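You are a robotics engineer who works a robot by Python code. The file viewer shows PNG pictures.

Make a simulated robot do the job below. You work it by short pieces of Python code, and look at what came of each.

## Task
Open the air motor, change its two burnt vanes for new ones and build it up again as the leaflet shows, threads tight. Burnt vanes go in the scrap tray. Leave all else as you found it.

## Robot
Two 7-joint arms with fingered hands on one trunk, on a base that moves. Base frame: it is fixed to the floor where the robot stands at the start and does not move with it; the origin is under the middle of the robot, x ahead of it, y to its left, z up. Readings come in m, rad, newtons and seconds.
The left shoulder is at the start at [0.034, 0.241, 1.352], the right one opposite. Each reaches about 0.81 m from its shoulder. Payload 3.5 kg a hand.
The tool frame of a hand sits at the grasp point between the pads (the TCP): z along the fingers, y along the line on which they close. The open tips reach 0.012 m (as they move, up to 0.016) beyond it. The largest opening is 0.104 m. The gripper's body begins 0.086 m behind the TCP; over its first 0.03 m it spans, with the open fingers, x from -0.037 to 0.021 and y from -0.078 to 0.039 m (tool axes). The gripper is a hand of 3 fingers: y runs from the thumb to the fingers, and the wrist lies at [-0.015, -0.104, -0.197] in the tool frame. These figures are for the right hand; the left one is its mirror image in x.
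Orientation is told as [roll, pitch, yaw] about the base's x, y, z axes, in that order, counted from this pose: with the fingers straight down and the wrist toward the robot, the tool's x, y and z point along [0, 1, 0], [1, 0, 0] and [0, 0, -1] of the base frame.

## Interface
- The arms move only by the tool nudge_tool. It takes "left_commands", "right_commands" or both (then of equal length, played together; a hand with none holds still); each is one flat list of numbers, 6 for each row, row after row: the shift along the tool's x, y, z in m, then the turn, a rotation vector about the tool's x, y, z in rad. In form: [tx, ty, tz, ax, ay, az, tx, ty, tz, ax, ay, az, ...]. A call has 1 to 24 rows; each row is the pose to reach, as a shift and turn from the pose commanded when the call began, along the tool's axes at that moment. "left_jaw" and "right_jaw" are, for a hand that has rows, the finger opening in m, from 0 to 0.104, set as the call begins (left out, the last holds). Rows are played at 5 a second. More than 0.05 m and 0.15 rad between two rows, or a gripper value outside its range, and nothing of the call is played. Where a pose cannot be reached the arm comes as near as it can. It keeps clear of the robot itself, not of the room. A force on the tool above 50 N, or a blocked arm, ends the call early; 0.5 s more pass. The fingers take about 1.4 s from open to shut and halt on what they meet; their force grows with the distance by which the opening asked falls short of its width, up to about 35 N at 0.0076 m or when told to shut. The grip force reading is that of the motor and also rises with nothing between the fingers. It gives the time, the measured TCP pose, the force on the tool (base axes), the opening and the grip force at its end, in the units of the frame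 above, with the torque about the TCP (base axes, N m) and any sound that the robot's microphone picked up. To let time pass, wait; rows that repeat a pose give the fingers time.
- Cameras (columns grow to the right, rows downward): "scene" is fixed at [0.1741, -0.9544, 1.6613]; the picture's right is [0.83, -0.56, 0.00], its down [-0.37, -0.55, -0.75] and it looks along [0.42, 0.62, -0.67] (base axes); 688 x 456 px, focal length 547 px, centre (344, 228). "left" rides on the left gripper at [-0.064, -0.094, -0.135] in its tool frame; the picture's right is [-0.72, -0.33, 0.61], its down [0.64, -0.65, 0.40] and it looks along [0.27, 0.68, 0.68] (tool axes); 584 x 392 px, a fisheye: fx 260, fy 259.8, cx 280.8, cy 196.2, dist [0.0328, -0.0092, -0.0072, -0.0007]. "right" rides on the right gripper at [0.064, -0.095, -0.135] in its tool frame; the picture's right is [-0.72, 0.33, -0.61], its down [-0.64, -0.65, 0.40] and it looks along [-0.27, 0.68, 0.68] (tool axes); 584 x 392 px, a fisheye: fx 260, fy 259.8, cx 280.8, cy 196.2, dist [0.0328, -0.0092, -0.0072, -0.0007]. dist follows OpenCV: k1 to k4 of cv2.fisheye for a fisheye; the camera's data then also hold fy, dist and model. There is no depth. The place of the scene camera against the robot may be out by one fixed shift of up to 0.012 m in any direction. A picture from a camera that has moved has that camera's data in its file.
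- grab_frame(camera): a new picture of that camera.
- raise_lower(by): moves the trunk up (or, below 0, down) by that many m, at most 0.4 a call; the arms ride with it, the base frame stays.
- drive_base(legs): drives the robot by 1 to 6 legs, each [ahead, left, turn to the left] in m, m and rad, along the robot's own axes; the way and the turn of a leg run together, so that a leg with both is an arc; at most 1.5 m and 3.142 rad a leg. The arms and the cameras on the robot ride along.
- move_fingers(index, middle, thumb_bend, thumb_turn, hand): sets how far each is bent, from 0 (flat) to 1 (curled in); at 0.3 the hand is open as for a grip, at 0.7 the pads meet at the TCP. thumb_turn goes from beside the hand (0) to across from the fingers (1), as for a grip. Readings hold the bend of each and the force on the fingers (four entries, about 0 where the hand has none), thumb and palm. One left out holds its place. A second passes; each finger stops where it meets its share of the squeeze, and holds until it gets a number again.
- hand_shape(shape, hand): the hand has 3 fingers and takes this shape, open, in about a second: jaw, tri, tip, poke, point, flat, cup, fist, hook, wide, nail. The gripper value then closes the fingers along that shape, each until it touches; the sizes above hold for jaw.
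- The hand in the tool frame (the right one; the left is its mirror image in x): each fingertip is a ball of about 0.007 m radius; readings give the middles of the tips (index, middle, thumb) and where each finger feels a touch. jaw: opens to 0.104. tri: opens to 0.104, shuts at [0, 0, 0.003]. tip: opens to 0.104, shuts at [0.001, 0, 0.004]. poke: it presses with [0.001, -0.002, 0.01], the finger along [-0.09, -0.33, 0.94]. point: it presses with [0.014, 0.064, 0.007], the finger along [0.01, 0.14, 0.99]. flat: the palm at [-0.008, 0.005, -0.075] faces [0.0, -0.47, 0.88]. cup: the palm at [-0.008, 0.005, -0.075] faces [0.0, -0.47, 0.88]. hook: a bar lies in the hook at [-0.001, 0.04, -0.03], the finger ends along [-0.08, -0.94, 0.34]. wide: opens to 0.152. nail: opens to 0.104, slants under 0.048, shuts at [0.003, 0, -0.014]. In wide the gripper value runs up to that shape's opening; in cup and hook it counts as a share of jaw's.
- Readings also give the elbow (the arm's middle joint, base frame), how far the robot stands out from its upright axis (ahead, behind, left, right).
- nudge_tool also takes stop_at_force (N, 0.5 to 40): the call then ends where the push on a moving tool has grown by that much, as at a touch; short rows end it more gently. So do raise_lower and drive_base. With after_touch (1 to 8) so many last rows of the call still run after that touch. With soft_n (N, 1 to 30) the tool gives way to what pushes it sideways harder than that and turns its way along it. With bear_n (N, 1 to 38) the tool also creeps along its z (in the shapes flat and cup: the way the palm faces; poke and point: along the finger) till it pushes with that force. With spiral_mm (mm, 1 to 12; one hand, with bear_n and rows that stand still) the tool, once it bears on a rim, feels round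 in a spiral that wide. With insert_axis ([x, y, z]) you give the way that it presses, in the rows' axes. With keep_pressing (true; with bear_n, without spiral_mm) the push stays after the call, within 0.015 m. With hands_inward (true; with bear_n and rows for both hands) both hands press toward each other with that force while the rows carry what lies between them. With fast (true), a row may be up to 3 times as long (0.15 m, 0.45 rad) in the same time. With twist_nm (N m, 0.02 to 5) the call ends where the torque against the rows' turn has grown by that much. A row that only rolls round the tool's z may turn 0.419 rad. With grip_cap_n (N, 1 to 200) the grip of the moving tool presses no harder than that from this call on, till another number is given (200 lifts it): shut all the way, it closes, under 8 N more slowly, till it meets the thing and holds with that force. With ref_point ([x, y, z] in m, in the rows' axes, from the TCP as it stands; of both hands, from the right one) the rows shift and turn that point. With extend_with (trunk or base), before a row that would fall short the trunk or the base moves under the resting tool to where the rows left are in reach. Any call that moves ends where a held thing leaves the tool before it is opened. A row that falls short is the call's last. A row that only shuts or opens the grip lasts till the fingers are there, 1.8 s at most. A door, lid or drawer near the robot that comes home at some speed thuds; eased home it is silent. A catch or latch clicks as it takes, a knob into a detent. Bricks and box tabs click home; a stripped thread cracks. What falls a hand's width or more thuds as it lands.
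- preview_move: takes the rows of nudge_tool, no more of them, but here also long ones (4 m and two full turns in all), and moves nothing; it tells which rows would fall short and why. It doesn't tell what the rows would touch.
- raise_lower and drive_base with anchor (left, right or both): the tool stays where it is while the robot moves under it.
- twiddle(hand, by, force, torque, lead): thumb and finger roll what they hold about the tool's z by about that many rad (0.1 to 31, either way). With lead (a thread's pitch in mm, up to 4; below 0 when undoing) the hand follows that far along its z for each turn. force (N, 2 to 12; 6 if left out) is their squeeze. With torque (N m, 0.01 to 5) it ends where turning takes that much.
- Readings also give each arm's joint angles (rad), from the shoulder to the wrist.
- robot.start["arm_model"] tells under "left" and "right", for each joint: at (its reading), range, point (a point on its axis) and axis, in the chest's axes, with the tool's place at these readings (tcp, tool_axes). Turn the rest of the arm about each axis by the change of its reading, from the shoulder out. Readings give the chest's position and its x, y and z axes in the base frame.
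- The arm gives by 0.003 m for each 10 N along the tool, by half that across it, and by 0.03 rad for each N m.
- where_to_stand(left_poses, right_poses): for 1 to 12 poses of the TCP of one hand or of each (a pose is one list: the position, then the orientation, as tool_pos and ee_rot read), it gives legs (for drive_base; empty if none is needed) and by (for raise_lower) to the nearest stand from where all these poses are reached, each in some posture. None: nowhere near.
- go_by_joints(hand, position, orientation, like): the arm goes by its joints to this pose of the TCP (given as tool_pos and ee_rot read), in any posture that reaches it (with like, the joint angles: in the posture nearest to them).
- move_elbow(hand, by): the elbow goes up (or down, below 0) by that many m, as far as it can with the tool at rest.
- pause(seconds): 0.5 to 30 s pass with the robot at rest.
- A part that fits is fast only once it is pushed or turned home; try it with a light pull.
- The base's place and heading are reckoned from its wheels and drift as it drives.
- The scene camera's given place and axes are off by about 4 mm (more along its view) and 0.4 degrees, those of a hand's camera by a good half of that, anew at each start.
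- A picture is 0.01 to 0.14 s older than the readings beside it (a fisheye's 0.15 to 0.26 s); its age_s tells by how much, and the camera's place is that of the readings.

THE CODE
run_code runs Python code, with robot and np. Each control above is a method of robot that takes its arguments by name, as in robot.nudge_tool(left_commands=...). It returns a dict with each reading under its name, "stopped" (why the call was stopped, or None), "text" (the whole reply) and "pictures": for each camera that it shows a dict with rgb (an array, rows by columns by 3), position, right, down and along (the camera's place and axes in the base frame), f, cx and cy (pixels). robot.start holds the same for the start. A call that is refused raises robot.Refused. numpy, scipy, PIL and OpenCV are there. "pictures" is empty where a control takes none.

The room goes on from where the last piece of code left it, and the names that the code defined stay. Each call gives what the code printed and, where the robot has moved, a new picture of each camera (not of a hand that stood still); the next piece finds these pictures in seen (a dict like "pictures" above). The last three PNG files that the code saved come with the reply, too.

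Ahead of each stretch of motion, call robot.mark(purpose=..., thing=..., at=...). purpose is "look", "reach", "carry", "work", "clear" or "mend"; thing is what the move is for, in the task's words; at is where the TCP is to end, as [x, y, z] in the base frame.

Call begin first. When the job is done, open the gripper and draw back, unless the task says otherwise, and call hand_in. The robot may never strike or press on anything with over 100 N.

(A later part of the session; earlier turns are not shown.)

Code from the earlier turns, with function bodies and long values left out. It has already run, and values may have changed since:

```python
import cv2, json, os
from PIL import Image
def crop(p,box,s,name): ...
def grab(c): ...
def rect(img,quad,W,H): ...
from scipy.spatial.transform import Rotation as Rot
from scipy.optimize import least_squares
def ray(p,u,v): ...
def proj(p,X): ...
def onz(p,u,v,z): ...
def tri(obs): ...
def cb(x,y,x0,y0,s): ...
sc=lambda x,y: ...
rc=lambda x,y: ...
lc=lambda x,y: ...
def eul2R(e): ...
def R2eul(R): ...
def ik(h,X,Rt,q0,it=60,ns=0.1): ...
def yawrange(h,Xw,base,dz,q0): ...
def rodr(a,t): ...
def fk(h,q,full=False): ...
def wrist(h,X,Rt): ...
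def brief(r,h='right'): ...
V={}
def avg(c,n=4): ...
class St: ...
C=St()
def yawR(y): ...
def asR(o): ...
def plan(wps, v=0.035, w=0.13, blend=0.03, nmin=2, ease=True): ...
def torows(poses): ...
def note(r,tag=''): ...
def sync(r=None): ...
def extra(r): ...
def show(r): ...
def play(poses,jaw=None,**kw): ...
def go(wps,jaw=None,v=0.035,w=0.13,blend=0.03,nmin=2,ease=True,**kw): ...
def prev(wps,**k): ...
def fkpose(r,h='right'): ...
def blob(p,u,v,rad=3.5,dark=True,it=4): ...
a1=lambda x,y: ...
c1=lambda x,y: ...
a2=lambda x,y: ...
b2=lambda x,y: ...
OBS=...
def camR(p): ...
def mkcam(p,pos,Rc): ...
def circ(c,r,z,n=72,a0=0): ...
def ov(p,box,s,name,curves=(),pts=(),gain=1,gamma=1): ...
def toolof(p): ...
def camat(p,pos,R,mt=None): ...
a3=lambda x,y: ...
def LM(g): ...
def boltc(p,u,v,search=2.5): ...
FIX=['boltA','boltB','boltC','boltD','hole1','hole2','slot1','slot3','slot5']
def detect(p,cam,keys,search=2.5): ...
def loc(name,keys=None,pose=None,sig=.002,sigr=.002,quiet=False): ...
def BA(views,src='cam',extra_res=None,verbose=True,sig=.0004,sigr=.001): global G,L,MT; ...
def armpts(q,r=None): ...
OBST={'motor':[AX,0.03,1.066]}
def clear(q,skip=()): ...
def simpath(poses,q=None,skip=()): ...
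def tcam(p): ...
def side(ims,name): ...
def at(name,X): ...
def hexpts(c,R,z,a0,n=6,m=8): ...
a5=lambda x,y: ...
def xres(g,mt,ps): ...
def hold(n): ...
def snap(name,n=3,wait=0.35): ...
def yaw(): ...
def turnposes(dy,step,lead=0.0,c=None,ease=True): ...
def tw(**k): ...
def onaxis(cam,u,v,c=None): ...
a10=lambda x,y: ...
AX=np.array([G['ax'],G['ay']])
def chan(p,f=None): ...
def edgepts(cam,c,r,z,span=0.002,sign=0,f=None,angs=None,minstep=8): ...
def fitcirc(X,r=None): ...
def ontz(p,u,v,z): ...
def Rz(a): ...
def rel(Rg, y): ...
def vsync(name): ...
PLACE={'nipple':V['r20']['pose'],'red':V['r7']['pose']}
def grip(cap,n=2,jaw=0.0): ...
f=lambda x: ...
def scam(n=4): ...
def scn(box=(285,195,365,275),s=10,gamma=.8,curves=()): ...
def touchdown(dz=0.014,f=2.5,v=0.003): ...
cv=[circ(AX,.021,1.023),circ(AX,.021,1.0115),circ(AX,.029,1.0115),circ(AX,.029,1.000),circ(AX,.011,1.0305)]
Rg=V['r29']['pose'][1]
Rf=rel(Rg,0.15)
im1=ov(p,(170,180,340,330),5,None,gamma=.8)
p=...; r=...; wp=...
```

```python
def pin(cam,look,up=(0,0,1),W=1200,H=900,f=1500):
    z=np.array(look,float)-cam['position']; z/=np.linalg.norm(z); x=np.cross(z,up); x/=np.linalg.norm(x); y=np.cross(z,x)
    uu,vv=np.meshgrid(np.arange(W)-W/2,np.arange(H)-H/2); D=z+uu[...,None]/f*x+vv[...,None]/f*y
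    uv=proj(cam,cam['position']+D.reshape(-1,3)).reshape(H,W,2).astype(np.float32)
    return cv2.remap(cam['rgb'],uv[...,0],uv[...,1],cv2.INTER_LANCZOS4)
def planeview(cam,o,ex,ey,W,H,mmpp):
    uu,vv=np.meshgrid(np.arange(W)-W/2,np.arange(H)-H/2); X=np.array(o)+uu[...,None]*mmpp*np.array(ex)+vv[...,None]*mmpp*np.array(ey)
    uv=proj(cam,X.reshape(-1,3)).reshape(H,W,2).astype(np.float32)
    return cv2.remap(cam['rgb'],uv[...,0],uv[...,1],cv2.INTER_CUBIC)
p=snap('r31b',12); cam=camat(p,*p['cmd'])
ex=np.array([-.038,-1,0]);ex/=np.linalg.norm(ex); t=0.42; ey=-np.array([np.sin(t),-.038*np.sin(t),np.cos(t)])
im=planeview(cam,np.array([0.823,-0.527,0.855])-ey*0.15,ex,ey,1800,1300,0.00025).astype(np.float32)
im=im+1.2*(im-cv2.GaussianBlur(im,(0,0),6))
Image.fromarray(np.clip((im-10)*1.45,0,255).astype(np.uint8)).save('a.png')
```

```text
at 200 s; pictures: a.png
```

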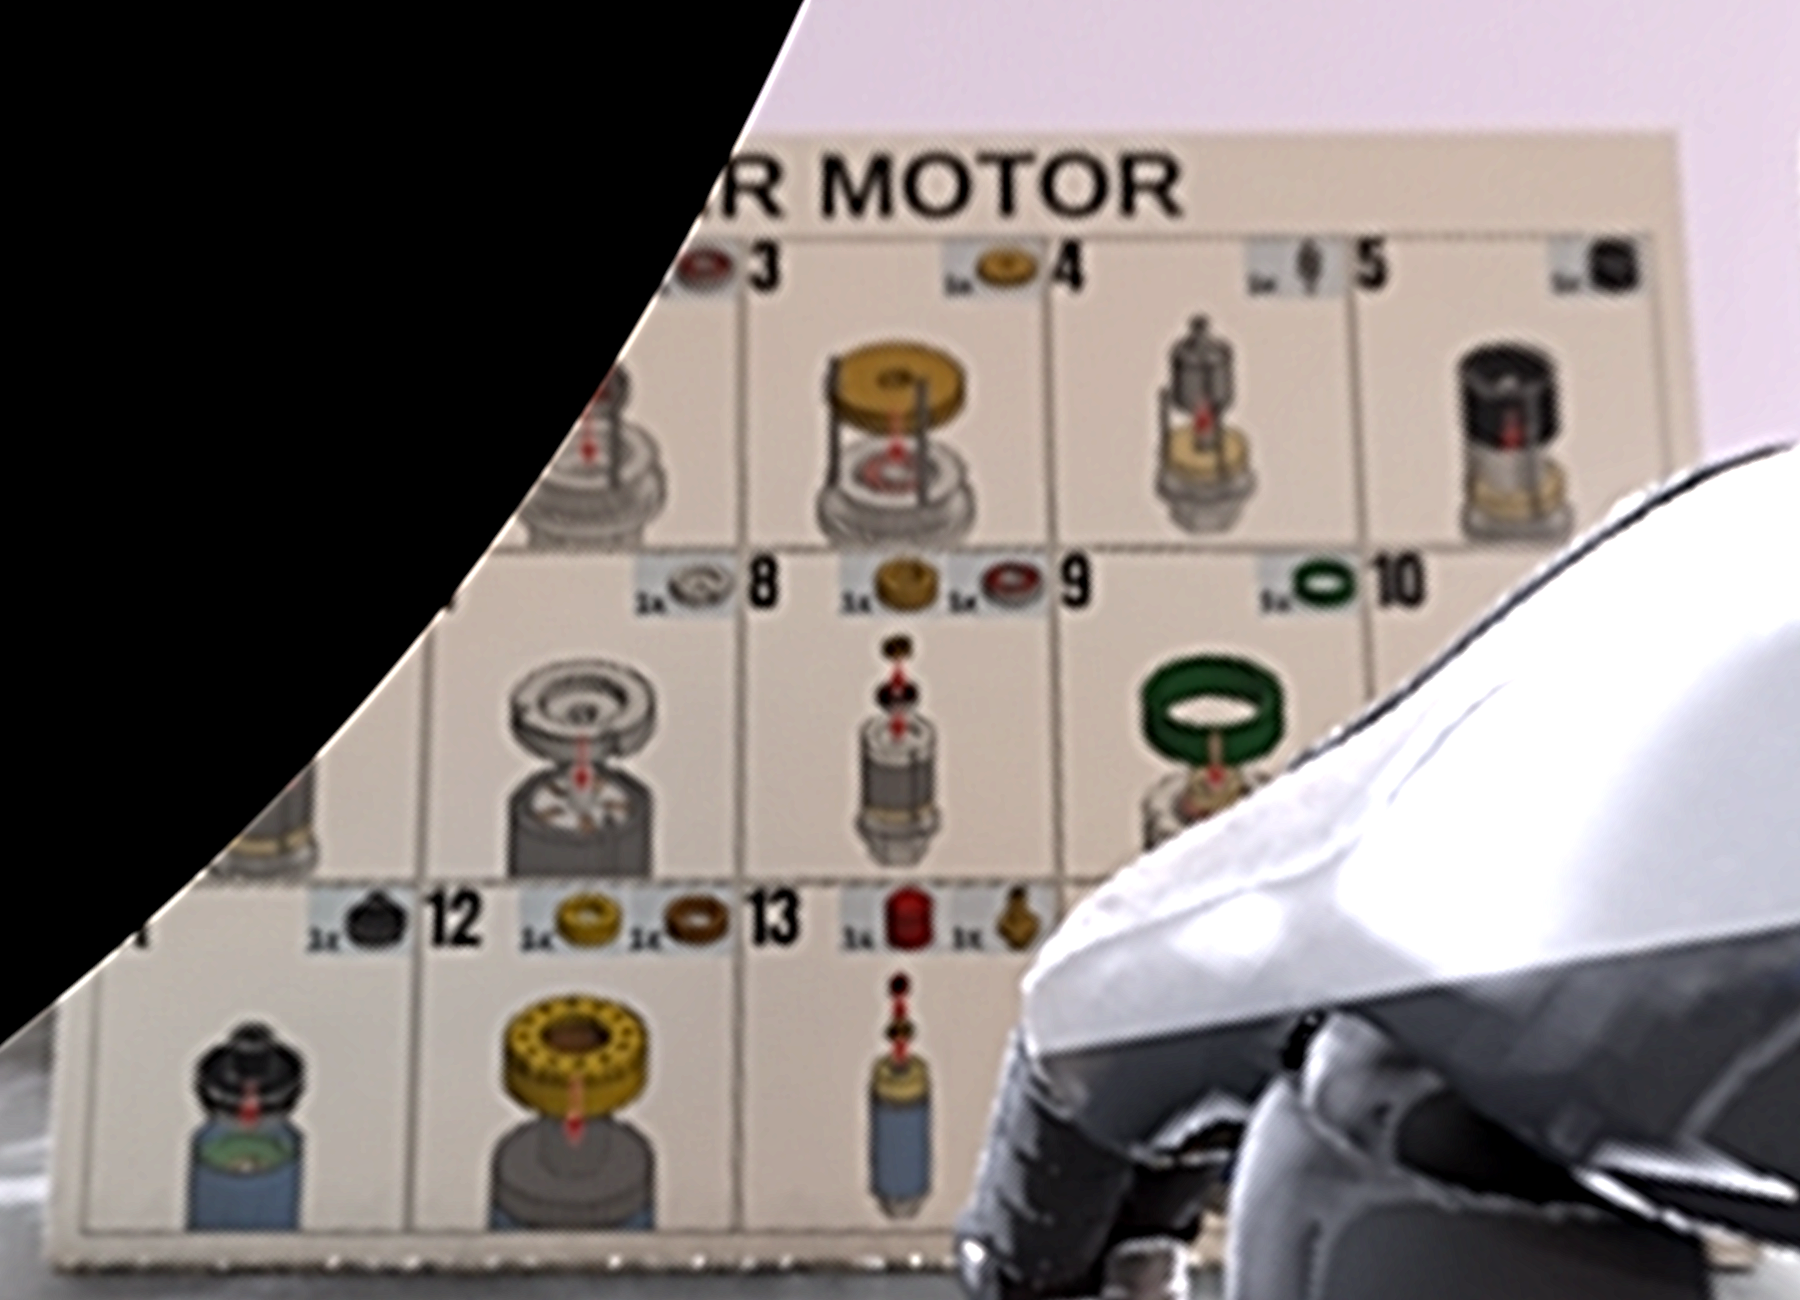

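```python
robot.mark(purpose='reach',thing='black end cap',at=[AX[0],AX[1],1.0105])
y0=-1.4
wp=[((0.64,-0.52,1.0),0.0),((AX[0]+.02,AX[1]-.03,1.07),y0*.6),((AX[0],AX[1],1.055),y0),((AX[0],AX[1],1.03),y0)]
r=go(wp,jaw=0.076,blend=0.04)
p=snap('r32'); loc('r32',FIX); vsync('r32')
cv=[circ(AX,.029,1.0115),circ(AX,.029,1.000),circ(AX,.0115,1.031)]
ov(p['cam'],(170,190,310,320),8,'b.png',cv,gamma=.6)
r=go([((AX[0],AX[1],1.011),y0)],v=0.012)
r=grip(25,5)
p=snap('r33'); loc('r33',FIX); print(at('r33',np.r_[AX,1.0115])); ov(p['cam'],(170,180,340,330),6,'a.png',gamma=.6)
```

```text
t 203.4 stop: None | pos [ 0.5343 -0.3853  1.0307] rot [0.004, 0.0, -1.4] | F [-0.7, -0.1, 1.0] T [0.0, 0.02, 0.0] | w 0.0773 gf 0.0
   meas-cmd mm [ 1.1 -0.6  0.7] ff [0.0, 0.1, 0.1, 0.0, 0.1, 0.0] right joints allow a turn about the tool's z of: [0.698, -5.236]
r32 vis pos [ 0.5344 -0.3853  1.0301] eul [ 0.0021 -0.0002 -1.3998] vis-cmd [ 1.2 -0.6  0.1] vis-meas [ 0.1 -0.  -0.6] {'boltA': 0.1, 'boltC': 0.0, 'boltD': 0.1}
t 204.6 stop: None | pos [ 0.5334 -0.3841  1.0118] rot [0.002, 0.002, -1.4] | F [0.0, 0.3, 0.0] T [0.02, -0.03, -0.01] | w 0.0773 gf 0.0
   meas-cmd mm [0.2 0.6 0.8] ff [0.1, 0.0, 0.0, 0.1, 0.1, 0.0] right joints allow a turn about the tool's z of: [0.698, -5.236]
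t 206.8 stop: None | pos [ 0.5335 -0.3842  1.0119] rot [0.003, 0.001, -1.396] | F [-0.2, 0.0, -0.3] T [0.01, -0.01, 0.02] | w 0.0464 gf 25.1
   meas-cmd mm [0.3 0.5 0.9] ff [11.7, 11.0, 0.0, 0.0, 23.1, 0.0] right joints allow a turn about the tool's z of: [0.698, -5.236]
   tips [[0.0087, 0.0315, 0.0047], [-0.0104, 0.0317, 0.0041], [0.0001, -0.033, 0.0024]] touch [[0.007, 0.0268, 0.0043], [-0.0077, 0.0278, 0.004], [0.0003, -0.0282, 0.0026]]
r33 vis pos [ 0.5342 -0.3846  1.0107] eul [ 0.0016  0.0001 -1.3987] vis-cmd [ 1.1  0.1 -0.3] vis-meas [ 0.7 -0.4 -1.2] {'boltA': 0.1, 'boltC': 0.2, 'boltD': 0.1}
[-0.0011 -0.0001 -0.0008]
at 207 s; pictures: scene, right, b.png, a.png
```

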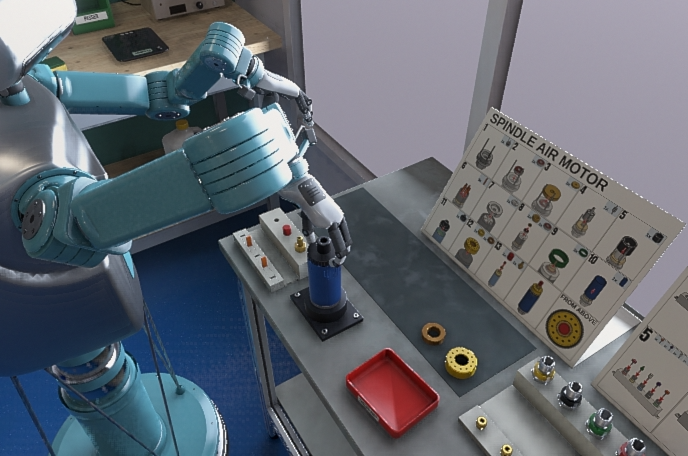

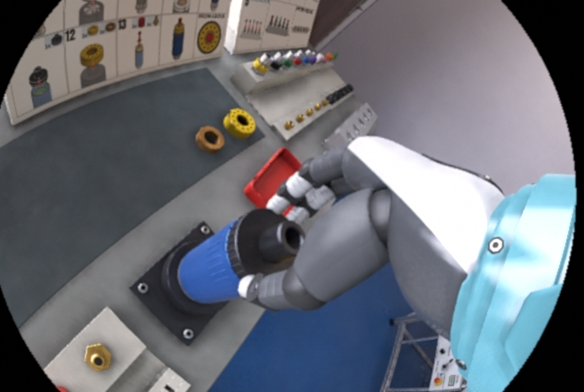

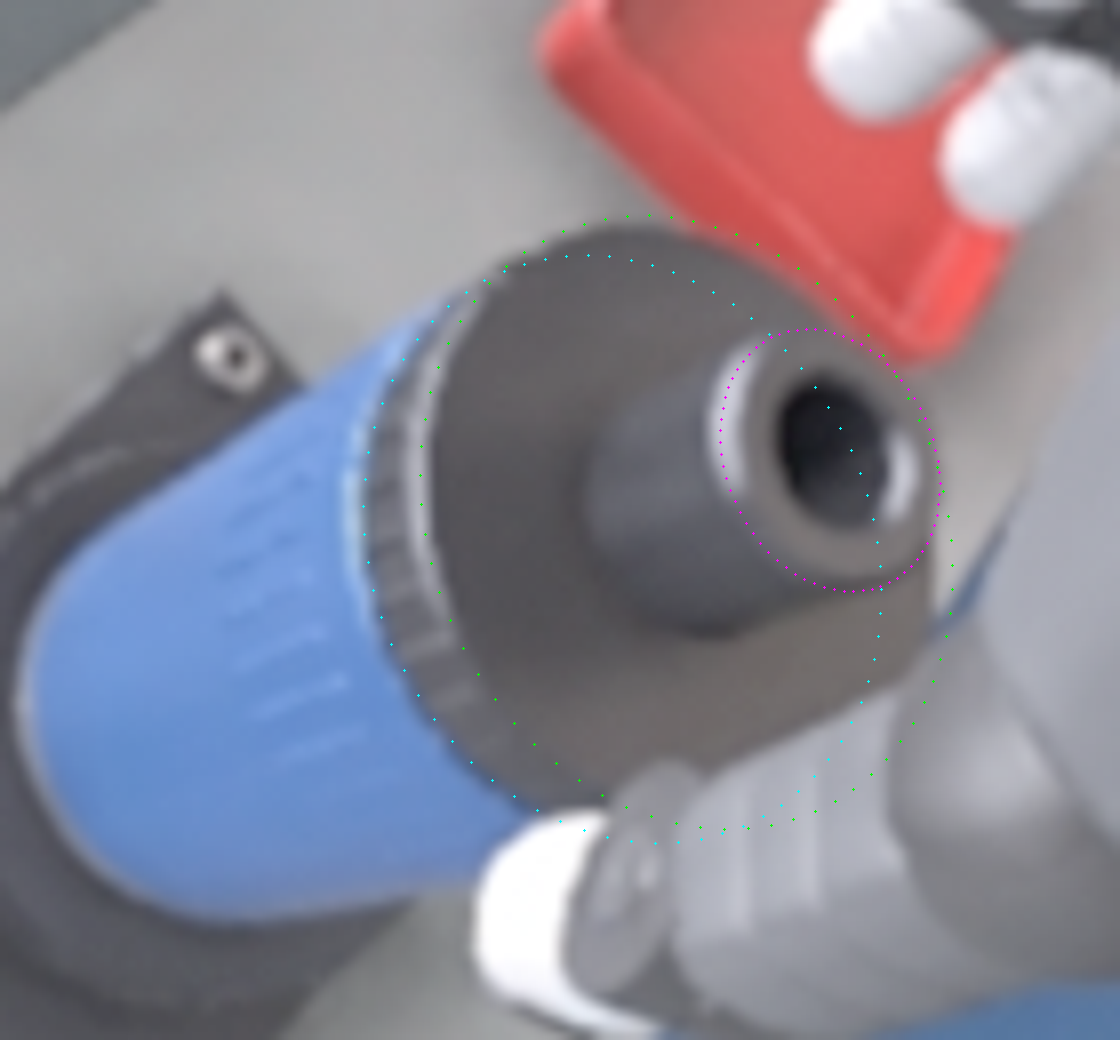

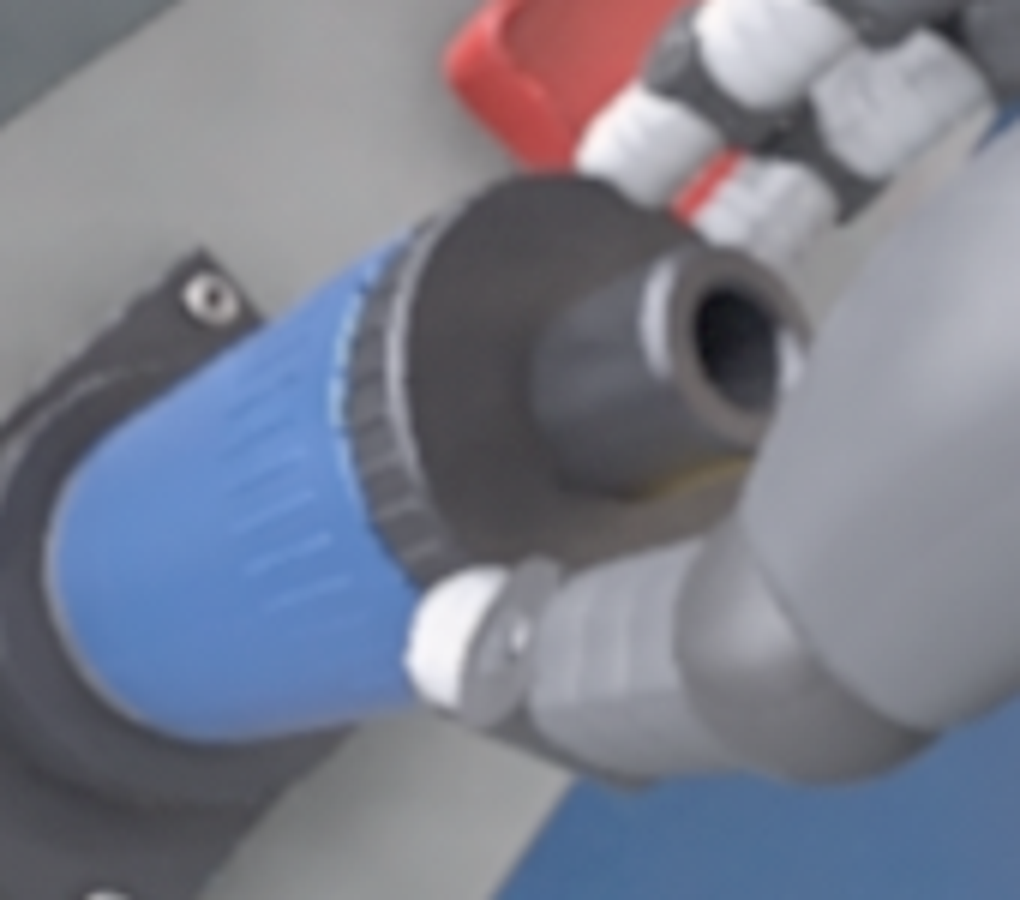

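```python
robot.mark(purpose='work',thing='unscrew the black end cap',at=[AX[0],AX[1],1.016])
def roll(dy,step,dz=0.0,ease=True):
    # pure roll about the tool's z (dy>0: anticlockwise from above), optional rise dz
    n=int(np.ceil(abs(dy)/step)); wt=np.ones(n+(1 if ease and step>0.16 else 0))
    if ease and step>0.16 and len(wt)>2: wt[0]=.55;wt[-1]=.45
    u=np.cumsum(wt)/wt.sum()
    return [(C.p-C.R[:,2]*dz*t,C.R@Rz(-dy*t)) for t in u]
for tq in(0.2,0.2,0.25):
    r=play(roll(0.25,0.03),twist_nm=tq); print('   tips',r['right_fingertips'])
    if not r['stopped']: break
p=snap('r34'); loc('r34',FIX); ov(p['cam'],(170,180,340,330),6,'a.png',gamma=.6)
print(robot.preview_move(right_commands=torows(roll(4.3,0.3,0.001)))['text'])
```

```text
t 208.3 stop: stopped in row 4 (right hand): the torque grew by the amount asked; the commanded pose is now the measured one | pos [ 0.5332 -0.3855  1.0111] rot [-0.001, 0.002, -1.321] | F [-0.2, -0.3, -0.8] T [0.03, -0.03, -0.21] | w 0.0461 gf 25.3
   meas-cmd mm [0. 0. 0.] ff [11.8, 12.3, 0.1, 0.0, 23.6, 0.0] right joints allow a turn about the tool's z of: [0.873, -5.061] / stopped in row 4 (right hand): the torque grew by the amount asked; the commanded pose is now the measured one
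   tips [[0.0079, 0.0313, 0.0039], [-0.0098, 0.0309, 0.004], [0.0016, -0.0328, 0.0034]]
t 211.2 stop: None | pos [ 0.5323 -0.3841  1.0115] rot [-0.004, 0.001, -1.076] | F [4.0, 1.7, 0.1] T [-0.02, -0.06, -0.13] | w 0.0452 gf 25.1
   meas-cmd mm [-0.9  1.4  0.4] ff [11.9, 13.1, 0.0, 0.0, 24.6, 0.1] right joints allow a turn about the tool's z of: [1.047, -4.887]
   tips [[0.0086, 0.0314, 0.0046], [-0.009, 0.0319, 0.0043], [-0.0006, -0.0333, 0.0028]]
r34 vis pos [ 0.5338 -0.3853  1.0079] eul [-0.0017  0.0024 -1.0949] vis-cmd [ 0.6  0.2 -3.2] vis-meas [ 1.5 -1.2 -3.6] {'boltA': 0.5, 'boltB': 1.2, 'boltD': 0.1, 'hole2': 0.2, 'slot5': 1.0}
right hand would fall short: row 12, 13, 14, 15, 16 (row 12: joint 2, 7 at its end (1 is at the shoulder); short by 0.002 m and 1.815 rad; another posture of the arm reaches the last pose; with extend_with the robot looks for a place from which the rows are in reach)
right fingertips at the last pose, as now bent (base frame): [[0.504, -0.396, 1.008], [0.501, -0.379, 1.008], [0.566, -0.381, 1.009]]
at 211 s; pictures: scene, right, a.png
```

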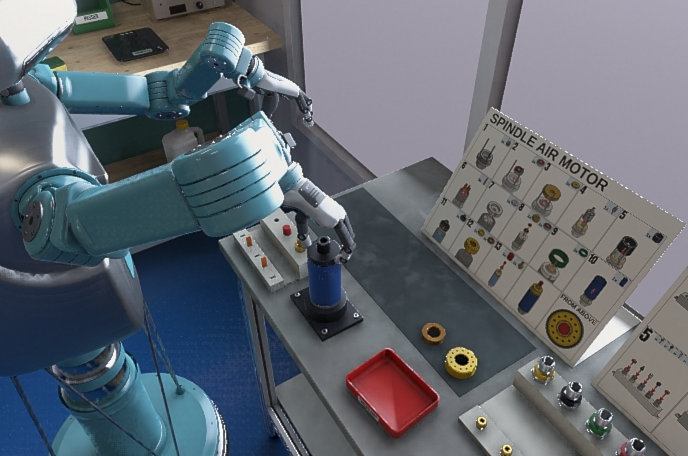

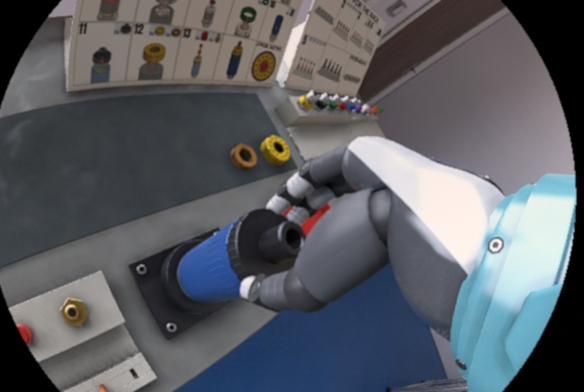

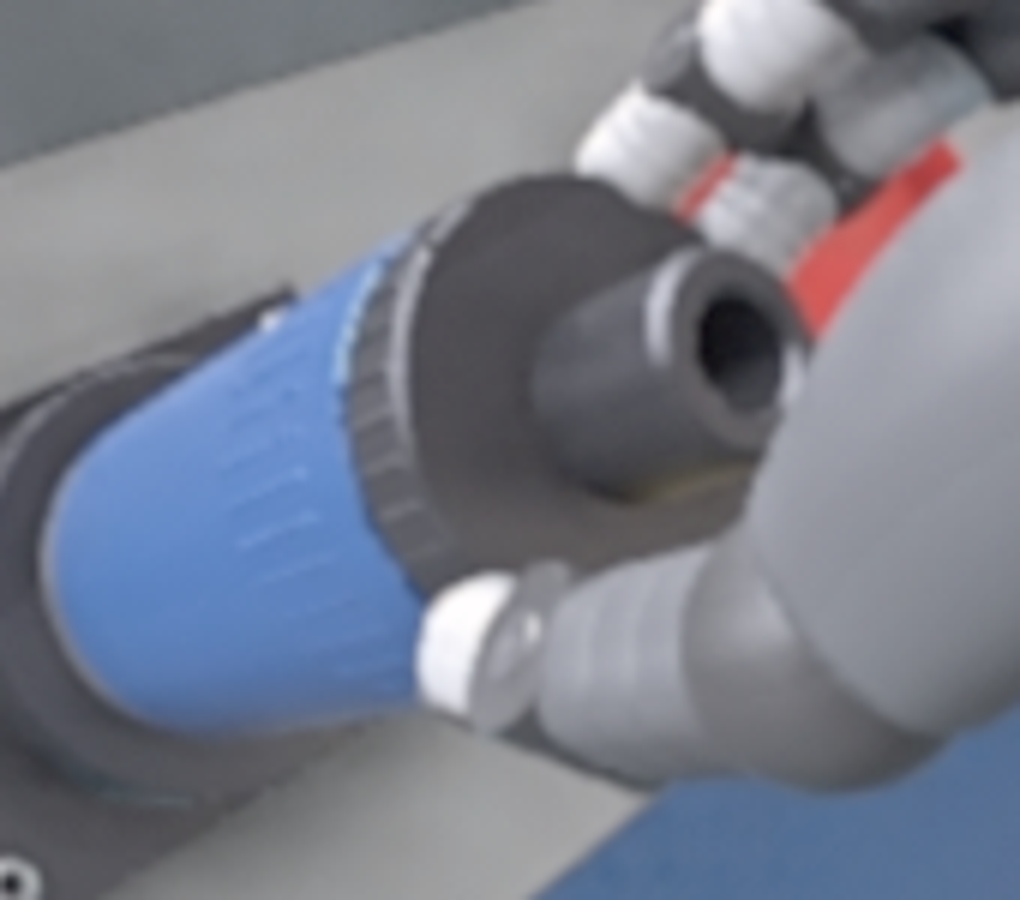

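```python
def torows(poses):
    out=[]; last=np.zeros(3)
    for p,R in poses:
        v=Rot.from_matrix(C.R.T@R).as_rotvec(); n=np.linalg.norm(v)
        if n>1e-6:
            v=min([v/n*(n+k*2*np.pi) for k in(-1,0,1)],key=lambda a:np.linalg.norm(a-last))
        last=v; out+=list(C.R.T@(p-C.p))+list(v)
    return [float(x) for x in out]
p=snap('r34'); loc('r34',FIX,sigr=.006)
print(robot.preview_move(right_commands=torows(roll(4.3,0.3,0.001)))['text'])
ov(p['cam'],(100,200,230,345),6,'a.png',pts=[L[k] for k in FIX],gamma=.6)
```

```text
r34 vis pos [ 0.5334 -0.3871  1.0085] eul [ 0.0072  0.0147 -1.096 ] vis-cmd [ 0.2 -1.6 -2.6] vis-meas [ 1.1 -3.  -3. ] {'boltA': 0.1, 'boltB': 1.2, 'boltD': 0.1, 'hole2': 0.5, 'slot5': 0.3}
every row is in reach
right fingertips at the last pose, as now bent (base frame): [[0.504, -0.396, 1.008], [0.501, -0.379, 1.008], [0.566, -0.381, 1.009]]
at 211 s; pictures: scene, a.png
```

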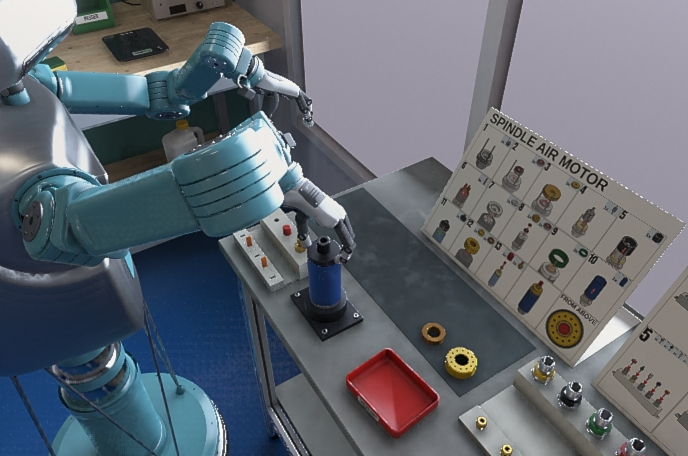

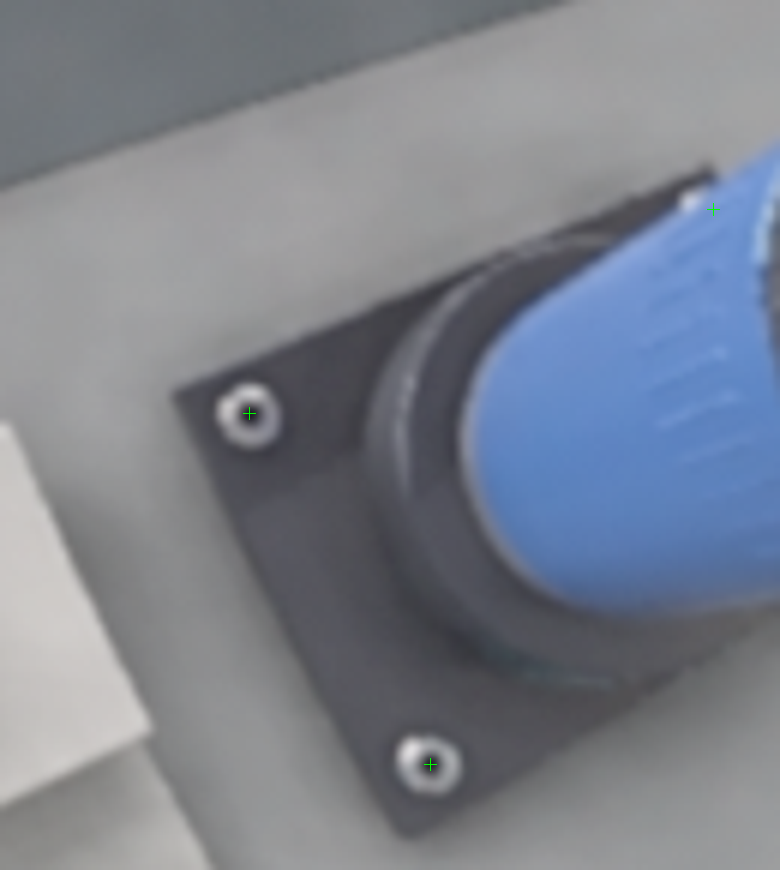

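```python
FIX=['boltA','boltB','boltC','boltD','hole1','slot1','slot3','slot5']
_det=detect
def visible(cam,X):
    o=cam['position']; t=np.linspace(0,1,200)[:,None]; Q=o+(X-o)*t
    m=(np.linalg.norm(Q[:,:2]-AX,axis=1)<0.036)&(Q[:,2]<OBST['motor'][2]-0.012)
    return not m.any()
def detect(p,cam,keys,search=2.5): return _det(p,cam,[k for k in keys if k[0]=='y' or visible(cam,L[k])],search)
def roll(dy,step,dz=0.0,ease=True,dxy=(0,0)):
    n=int(np.ceil(abs(dy)/step)); wt=np.ones(n+(1 if ease and step>0.16 else 0))
    if ease and step>0.16 and len(wt)>2: wt[0]=.55;wt[-1]=.45
    u=np.cumsum(wt)/wt.sum()
    return [(C.p+np.array([dxy[0]*min(1,4*t),dxy[1]*min(1,4*t),dz*t]),C.R@Rz(-dy*t)) for t in u]
try:
    r=play(roll(4.3,0.3,0.0012,dxy=(0.0005,0.0)),twist_nm=0.5,grip_cap_n=18)
except robot.Refused as e: print(e)
print(r['right_fingertips'],r.get('right_touch'))
p=snap('r35'); loc('r35',FIX,sigr=.005); ov(p['cam'],(170,180,340,330),6,'a.png',[circ(AX,.029,1.000),circ(AX,.0115,1.031)],gamma=.6)
```

```text
t 214.7 stop: None | pos [ 0.5331 -0.3853  1.0122] rot [-0.001, -0.005, -3.049] | F [-3.4, -0.3, 1.9] T [-0.01, 0.02, -0.04] | w 0.0476 gf 17.9
   meas-cmd mm [-0.6  0.2 -0.1] ff [11.2, 10.8, 0.0, 0.0, 16.7, 0.0] right joints allow a turn about the tool's z of: [5.411, -0.524]
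[[0.0086, 0.0314, 0.0046], [-0.0081, 0.0319, 0.0045], [0.0009, -0.0331, 0.0028]] [[0.0066, 0.0274, 0.0036], [-0.0063, 0.0277, 0.0043], [-0.0006, -0.029, 0.0029]]
r35 vis pos [ 0.5356 -0.386   1.0116] eul [-0.0005 -0.0018 -3.0523] vis-cmd [ 1.9 -0.5 -0.7] vis-meas [ 2.5 -0.7 -0.6] {'boltD': 0.0}
at 215 s; pictures: scene, right, a.png
```

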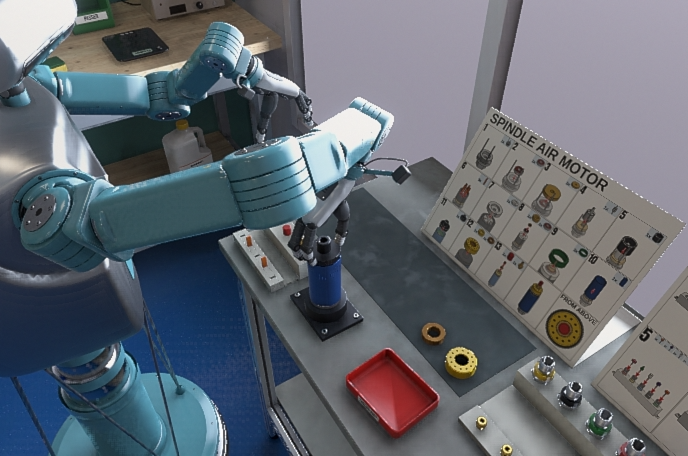

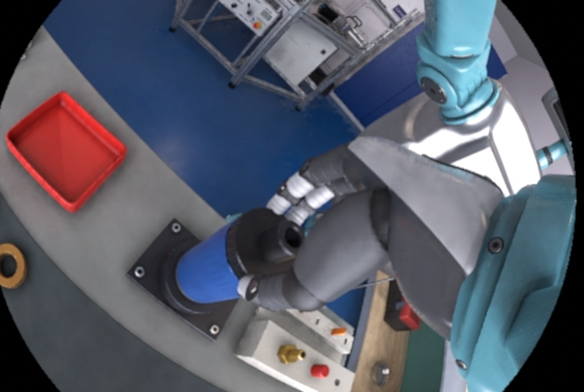

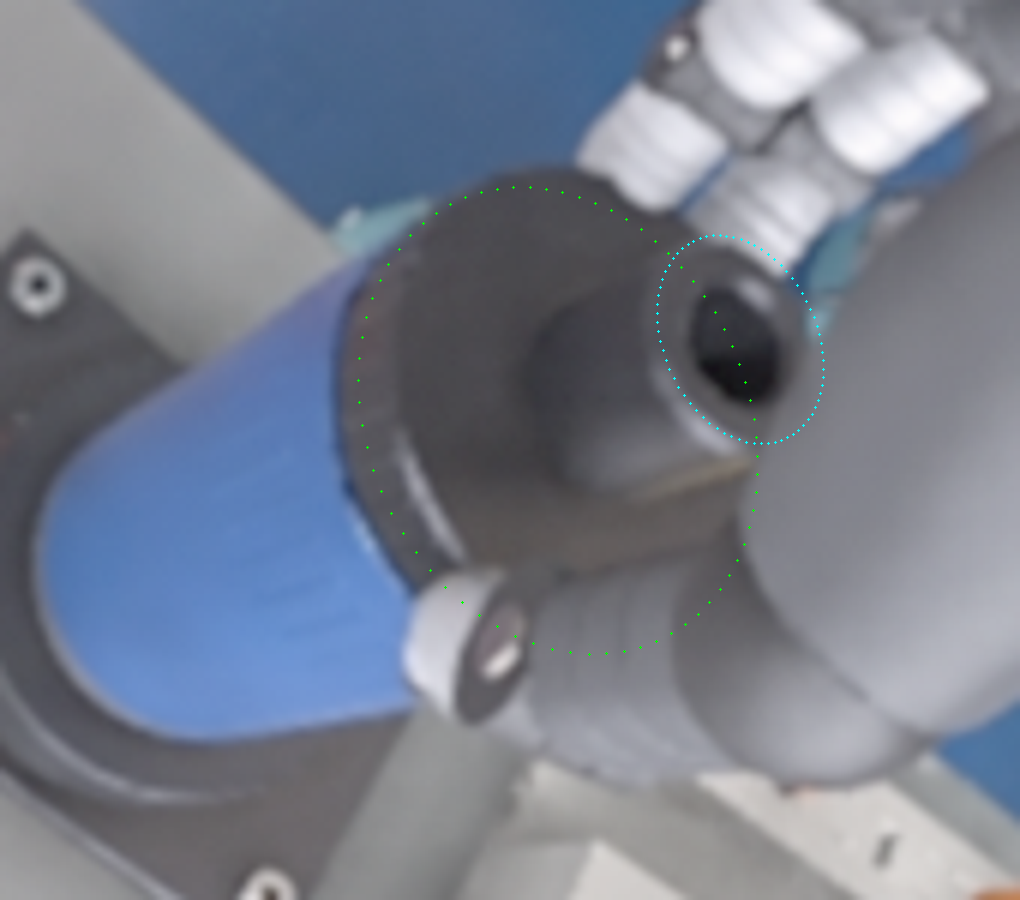

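```python
def loc(name,keys=None,pose=None,sig=.0015,sigr=.003,quiet=False):
    p=V[name]; keys=keys or FIX
    if pose is None: pose=(np.array(p['r']['right_tool_pos']),eul2R(p['r']['right_ee_rot']))
    pos,R=pose
    mk=lambda x:camat(p,pos+x[:3],Rot.from_rotvec(x[3:]).as_matrix()@R)
    def fit(o,x):
        ks=list(o);X=np.array([L[k] for k in ks]); U=np.array([o[k] for k in ks])
        s=least_squares(lambda x:np.r_[((proj(mk(x),X)-U)/.2).ravel(),x[:3]/sig,x[3:]/sigr],x,x_scale=.001)
        return s.x,np.abs(s.fun[:-6]).reshape(-1,2).max(1)*.2,s.cost
    x=np.zeros(6); o=detect(p,mk(x),keys,3.5)
    if not o: print('no landmarks'); p['pose']=pose;p['cam']=mk(x); return pose
    # consensus on the image shift
    d={k:np.array(o[k])-proj(mk(x),L[k]) for k in o}
    best=max(o,key=lambda k:sum((1.5 if j[0]=='b' else 1)*(np.linalg.norm(d[j]-d[k])<1.3) for j in o)-.05*np.linalg.norm(d[k]))
    o={k:o[k] for k in o if np.linalg.norm(d[k]-d[best])<1.3}
    x,e,c=fit(o,x)
    o2=detect(p,mk(x),keys,1.2); o=o2 if len(o2)>=len(o) else o
    while True:
        x,e,c=fit(o,x)
        if e.max()<.5 or len(o)<=2: break
        o.pop(min(o,key=lambda k:fit({j:o[j] for j in o if j!=k},x)[2]))
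    OBS[name]=o; p['pose']=(pos+x[:3],Rot.from_rotvec(x[3:]).as_matrix()@R); p['cam']=mk(x)
    if not quiet: print(name,'vis pos',p['pose'][0],'eul',R2eul(p['pose'][1]),'vis-cmd',((p['pose'][0]-p['cmd'][0])*1000).round(1),'vis-meas',((p['pose'][0]-p['r']['right_tool_pos'])*1000).round(1),{k:round(float(ee),1) for k,ee in zip(o,e)})
    return p['pose']
for v in('r32','r33','r34','r35'):
    loc(v,sigr=.006)
    u=blob(V[v],*proj(V[v]['cam'],np.r_[AX,1.031]),9); print('   bore',np.round(onaxis(V[v]['cam'],*u),4),fitcirc(edgepts(V[v]['cam'],AX,.0062,1.031,sign=1,minstep=3,span=.003)))
ov(V['r35']['cam'],(100,200,360,392),4,'a.png',pts=[L[k] for k in FIX],gamma=.6)
```

```text
r32 vis pos [ 0.5342 -0.3853  1.0302] eul [ 0.003  -0.0002 -1.4004] vis-cmd [ 1.1 -0.6  0.2] vis-meas [-0.1 -0.  -0.5] {'boltA': 0.1, 'boltC': 0.1, 'boltD': 0.1}
   bore [1.0308 0.0016] (array([ 0.5335, -0.385 ,  0.0065]), 42, 0.19)
r33 vis pos [ 0.5339 -0.3845  1.0107] eul [ 0.0038 -0.0009 -1.399 ] vis-cmd [ 0.7  0.2 -0.3] vis-meas [ 0.4 -0.3 -1.2] {'boltA': 0.1, 'boltC': 0.1, 'boltD': 0.0}
   bore [1.0308 0.0015] (array([ 0.5325, -0.3853,  0.007 ]), 41, 0.32)
r34 vis pos [ 0.5335 -0.3839  1.0111] eul [-0.0012 -0.0027 -1.0933] vis-cmd [ 0.3  1.6 -0. ] vis-meas [ 1.2  0.2 -0.4] {'boltA': 0.0, 'boltD': 0.2, 'slot5': 0.2}
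   bore [1.0309 0.0006] (array([ 0.5322, -0.3847,  0.0063]), 37, 0.1)
r35 vis pos [ 0.5354 -0.3858  1.0115] eul [ 0.0011 -0.0002 -3.0511] vis-cmd [ 1.7 -0.3 -0.8] vis-meas [ 2.3 -0.5 -0.7] {'boltD': 0.0}
   bore [ 1.0291 -0.0022] (array([ 0.5347, -0.3848,  0.0064]), 46, 0.18)
at 215 s; pictures: a.png
```

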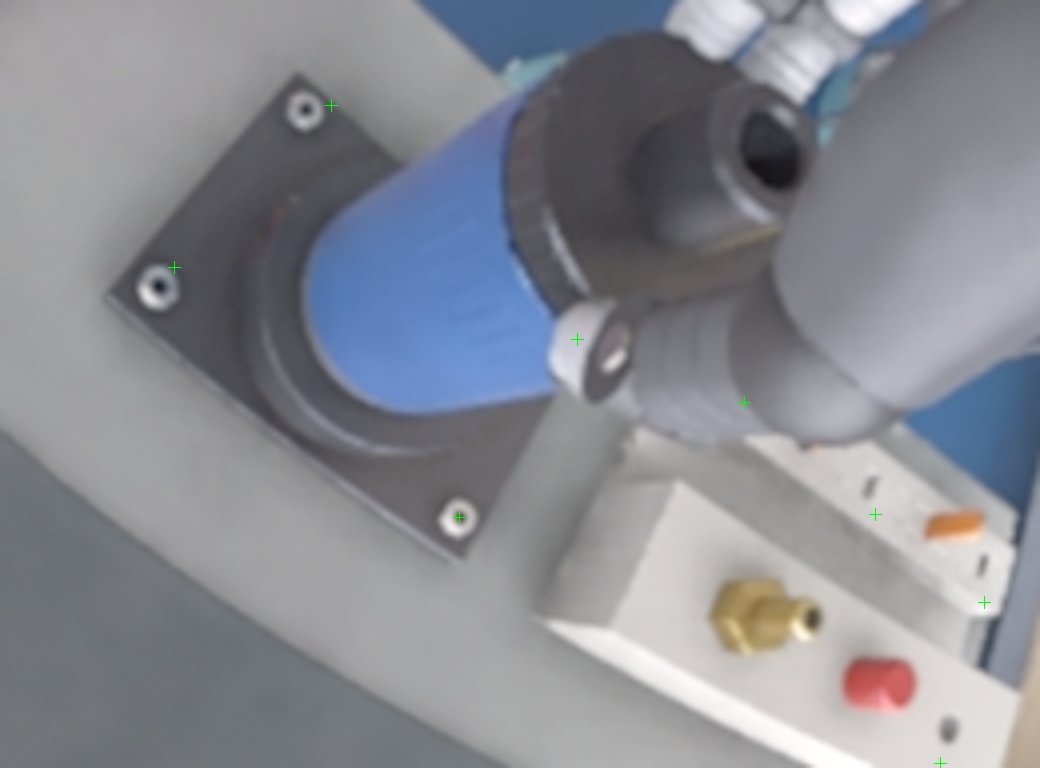

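```python
def toyaw(p,y0,y1,step=0.36,p0=None):
    # upright hand, roll from yaw y0 to y1 while shifting to p
    dy=y1-y0; n=int(np.ceil(abs(dy)/step))+1; wt=np.ones(n); wt[0]=.55; wt[-1]=.45; u=np.cumsum(wt)/wt.sum()
    p0=C.p if p0 is None else p0
    return [(p0+(np.array(p)-p0)*t,C.R@Rz(-dy*t)) for t in u]
def meanF(r): return np.array(r.get('right_mean force',r['right_contact_force']))
def unstroke(z,y0,y1,ylast,jaw,cap,rise,pull=0.0012,c=None,tq=0.5):
    c=AX if c is None else c
    r=play(hold(2)+toyaw((c[0],c[1],z),ylast,y0),jaw=jaw)
    ps=hold(4)+toyaw((c[0],c[1],z+rise+pull),y0,y1,0.32); ps+=[ps[-1]]*3
    r=play(ps,jaw=0.0,grip_cap_n=cap,twist_nm=tq); print('   mean F',meanF(r),r['right_fingertips']); return r
zc=1.0125
r=unstroke(zc,-1.4,3.2,2*np.pi-3.049,0.072,15,0.0015)
p=snap('r36',wait=0); loc('r36',sigr=.005); ov(p['cam'],(170,180,340,330),6,'a.png',[circ(AX,.029,1.000),circ(AX,.0115,1.031)],gamma=.6)
u=blob(p,*proj(p['cam'],np.r_[AX,1.033]),9); print('   bore',np.round(onaxis(p['cam'],*u),4))
```

```text
t 219.1 stop: None | pos [ 0.533  -0.385   1.0132] rot [-0.007, 0.002, -1.403] | F [0.8, 0.4, 0.3] T [-0.02, -0.02, -0.04] | w 0.0722 gf 0.1
   meas-cmd mm [-0.2 -0.3  0.7] ff [0.1, 0.0, 0.0, 0.0, 0.1, 0.0] right joints allow a turn about the tool's z of: [0.698, -5.236]
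t 224.8 stop: None | pos [ 0.5329 -0.3852  1.0142] rot [-0.004, -0.004, -3.091] | F [-2.5, -3.4, -0.8] T [-0.02, 0.08, 0.02] | w 0.0485 gf 14.6
   meas-cmd mm [-0.3 -0.5 -1. ] ff [7.5, 8.1, 0.1, 0.1, 13.5, 0.0] right joints allow a turn about the tool's z of: [5.236, -0.698]
   mean F [-2.49 -3.37 -0.72] [[0.0092, 0.0315, 0.0035], [-0.009, 0.0323, 0.0044], [0.0015, -0.0328, 0.0031]]
r36 vis pos [ 0.5331 -0.3848  1.0145] eul [-0.0042 -0.0026 -3.0871] vis-cmd [-0.  -0.1 -0.7] vis-meas [0.2 0.4 0.3] {'boltB': 0.1, 'boltC': 0.1, 'boltD': 0.2, 'slot1': 0.3, 'slot3': 0.5}
   bore [ 1.033  -0.0019]
at 225 s; pictures: scene, a.png
```

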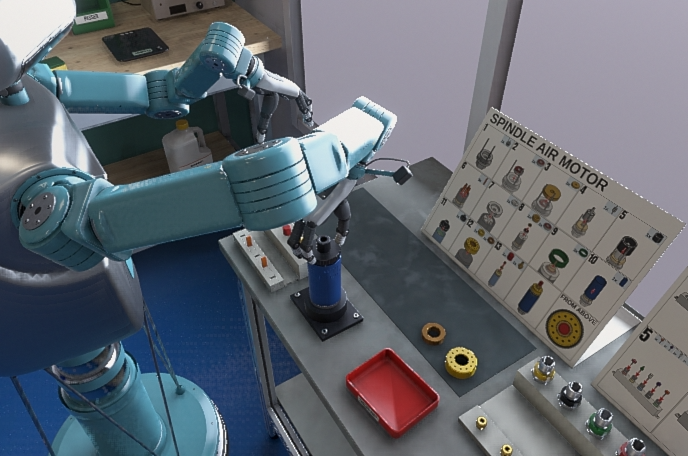

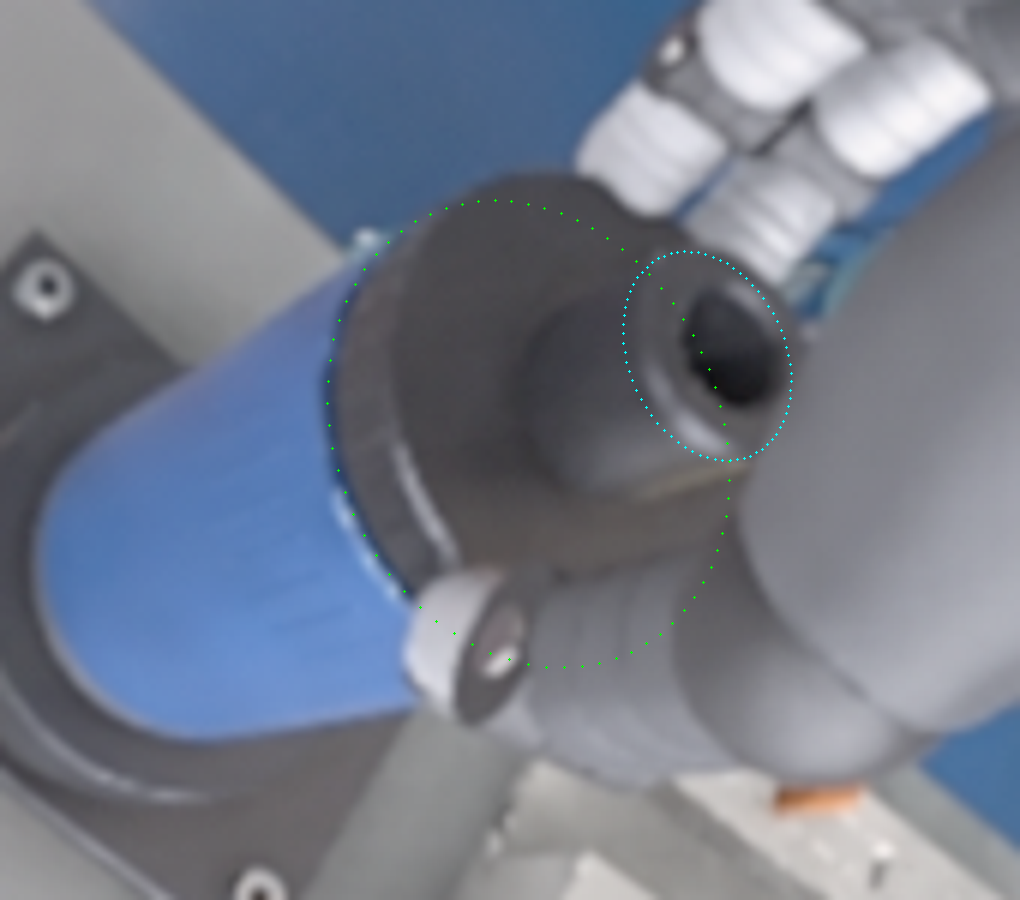

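```python
def capz(name,zg):
    p=snap(name,wait=0); loc(name,sigr=.005,quiet=True)
    u=blob(p,*proj(p['cam'],np.r_[AX,zg]),9); z=onaxis(p['cam'],*u); print('   hand',p['pose'][0],'bore',np.round(z,4)); return z[0]
r=unstroke(1.0135,-1.4,3.2,3.2,0.072,15,0.0013,pull=0.0028)
z=capz('r37',1.034)
ov(V['r37']['cam'],(170,180,340,330),6,'a.png',[circ(AX,.029,1.000),circ(AX,.0115,1.031)],gamma=.6)
```

```text
t 230.1 stop: None | pos [ 0.5332 -0.384   1.0132] rot [-0.002, 0.001, -1.405] | F [0.0, 0.3, 0.1] T [-0.01, -0.04, -0.01] | w 0.0729 gf 0.1
   meas-cmd mm [ 0.   0.7 -0.3] ff [0.0, 0.1, 0.1, 0.1, 0.0, 0.1] right joints allow a turn about the tool's z of: [0.698, -5.236]
t 235.9 stop: None | pos [ 0.5341 -0.3851  1.0159] rot [-0.008, -0.004, -3.092] | F [-3.5, -2.8, -5.2] T [0.0, 0.06, -0.03] | w 0.0482 gf 14.6
   meas-cmd mm [ 0.9 -0.4 -1.7] ff [7.7, 8.8, 0.0, 0.1, 13.4, 0.0] right joints allow a turn about the tool's z of: [5.411, -0.698]
   mean F [-2.77 -2.8  -4.97] [[0.0097, 0.0316, 0.0042], [-0.0083, 0.0323, 0.0044], [-0.0007, -0.0326, 0.0028]]
   hand [ 0.5336 -0.384   1.0155] bore [ 1.034 -0.002]
at 236 s; pictures: scene, a.png
```

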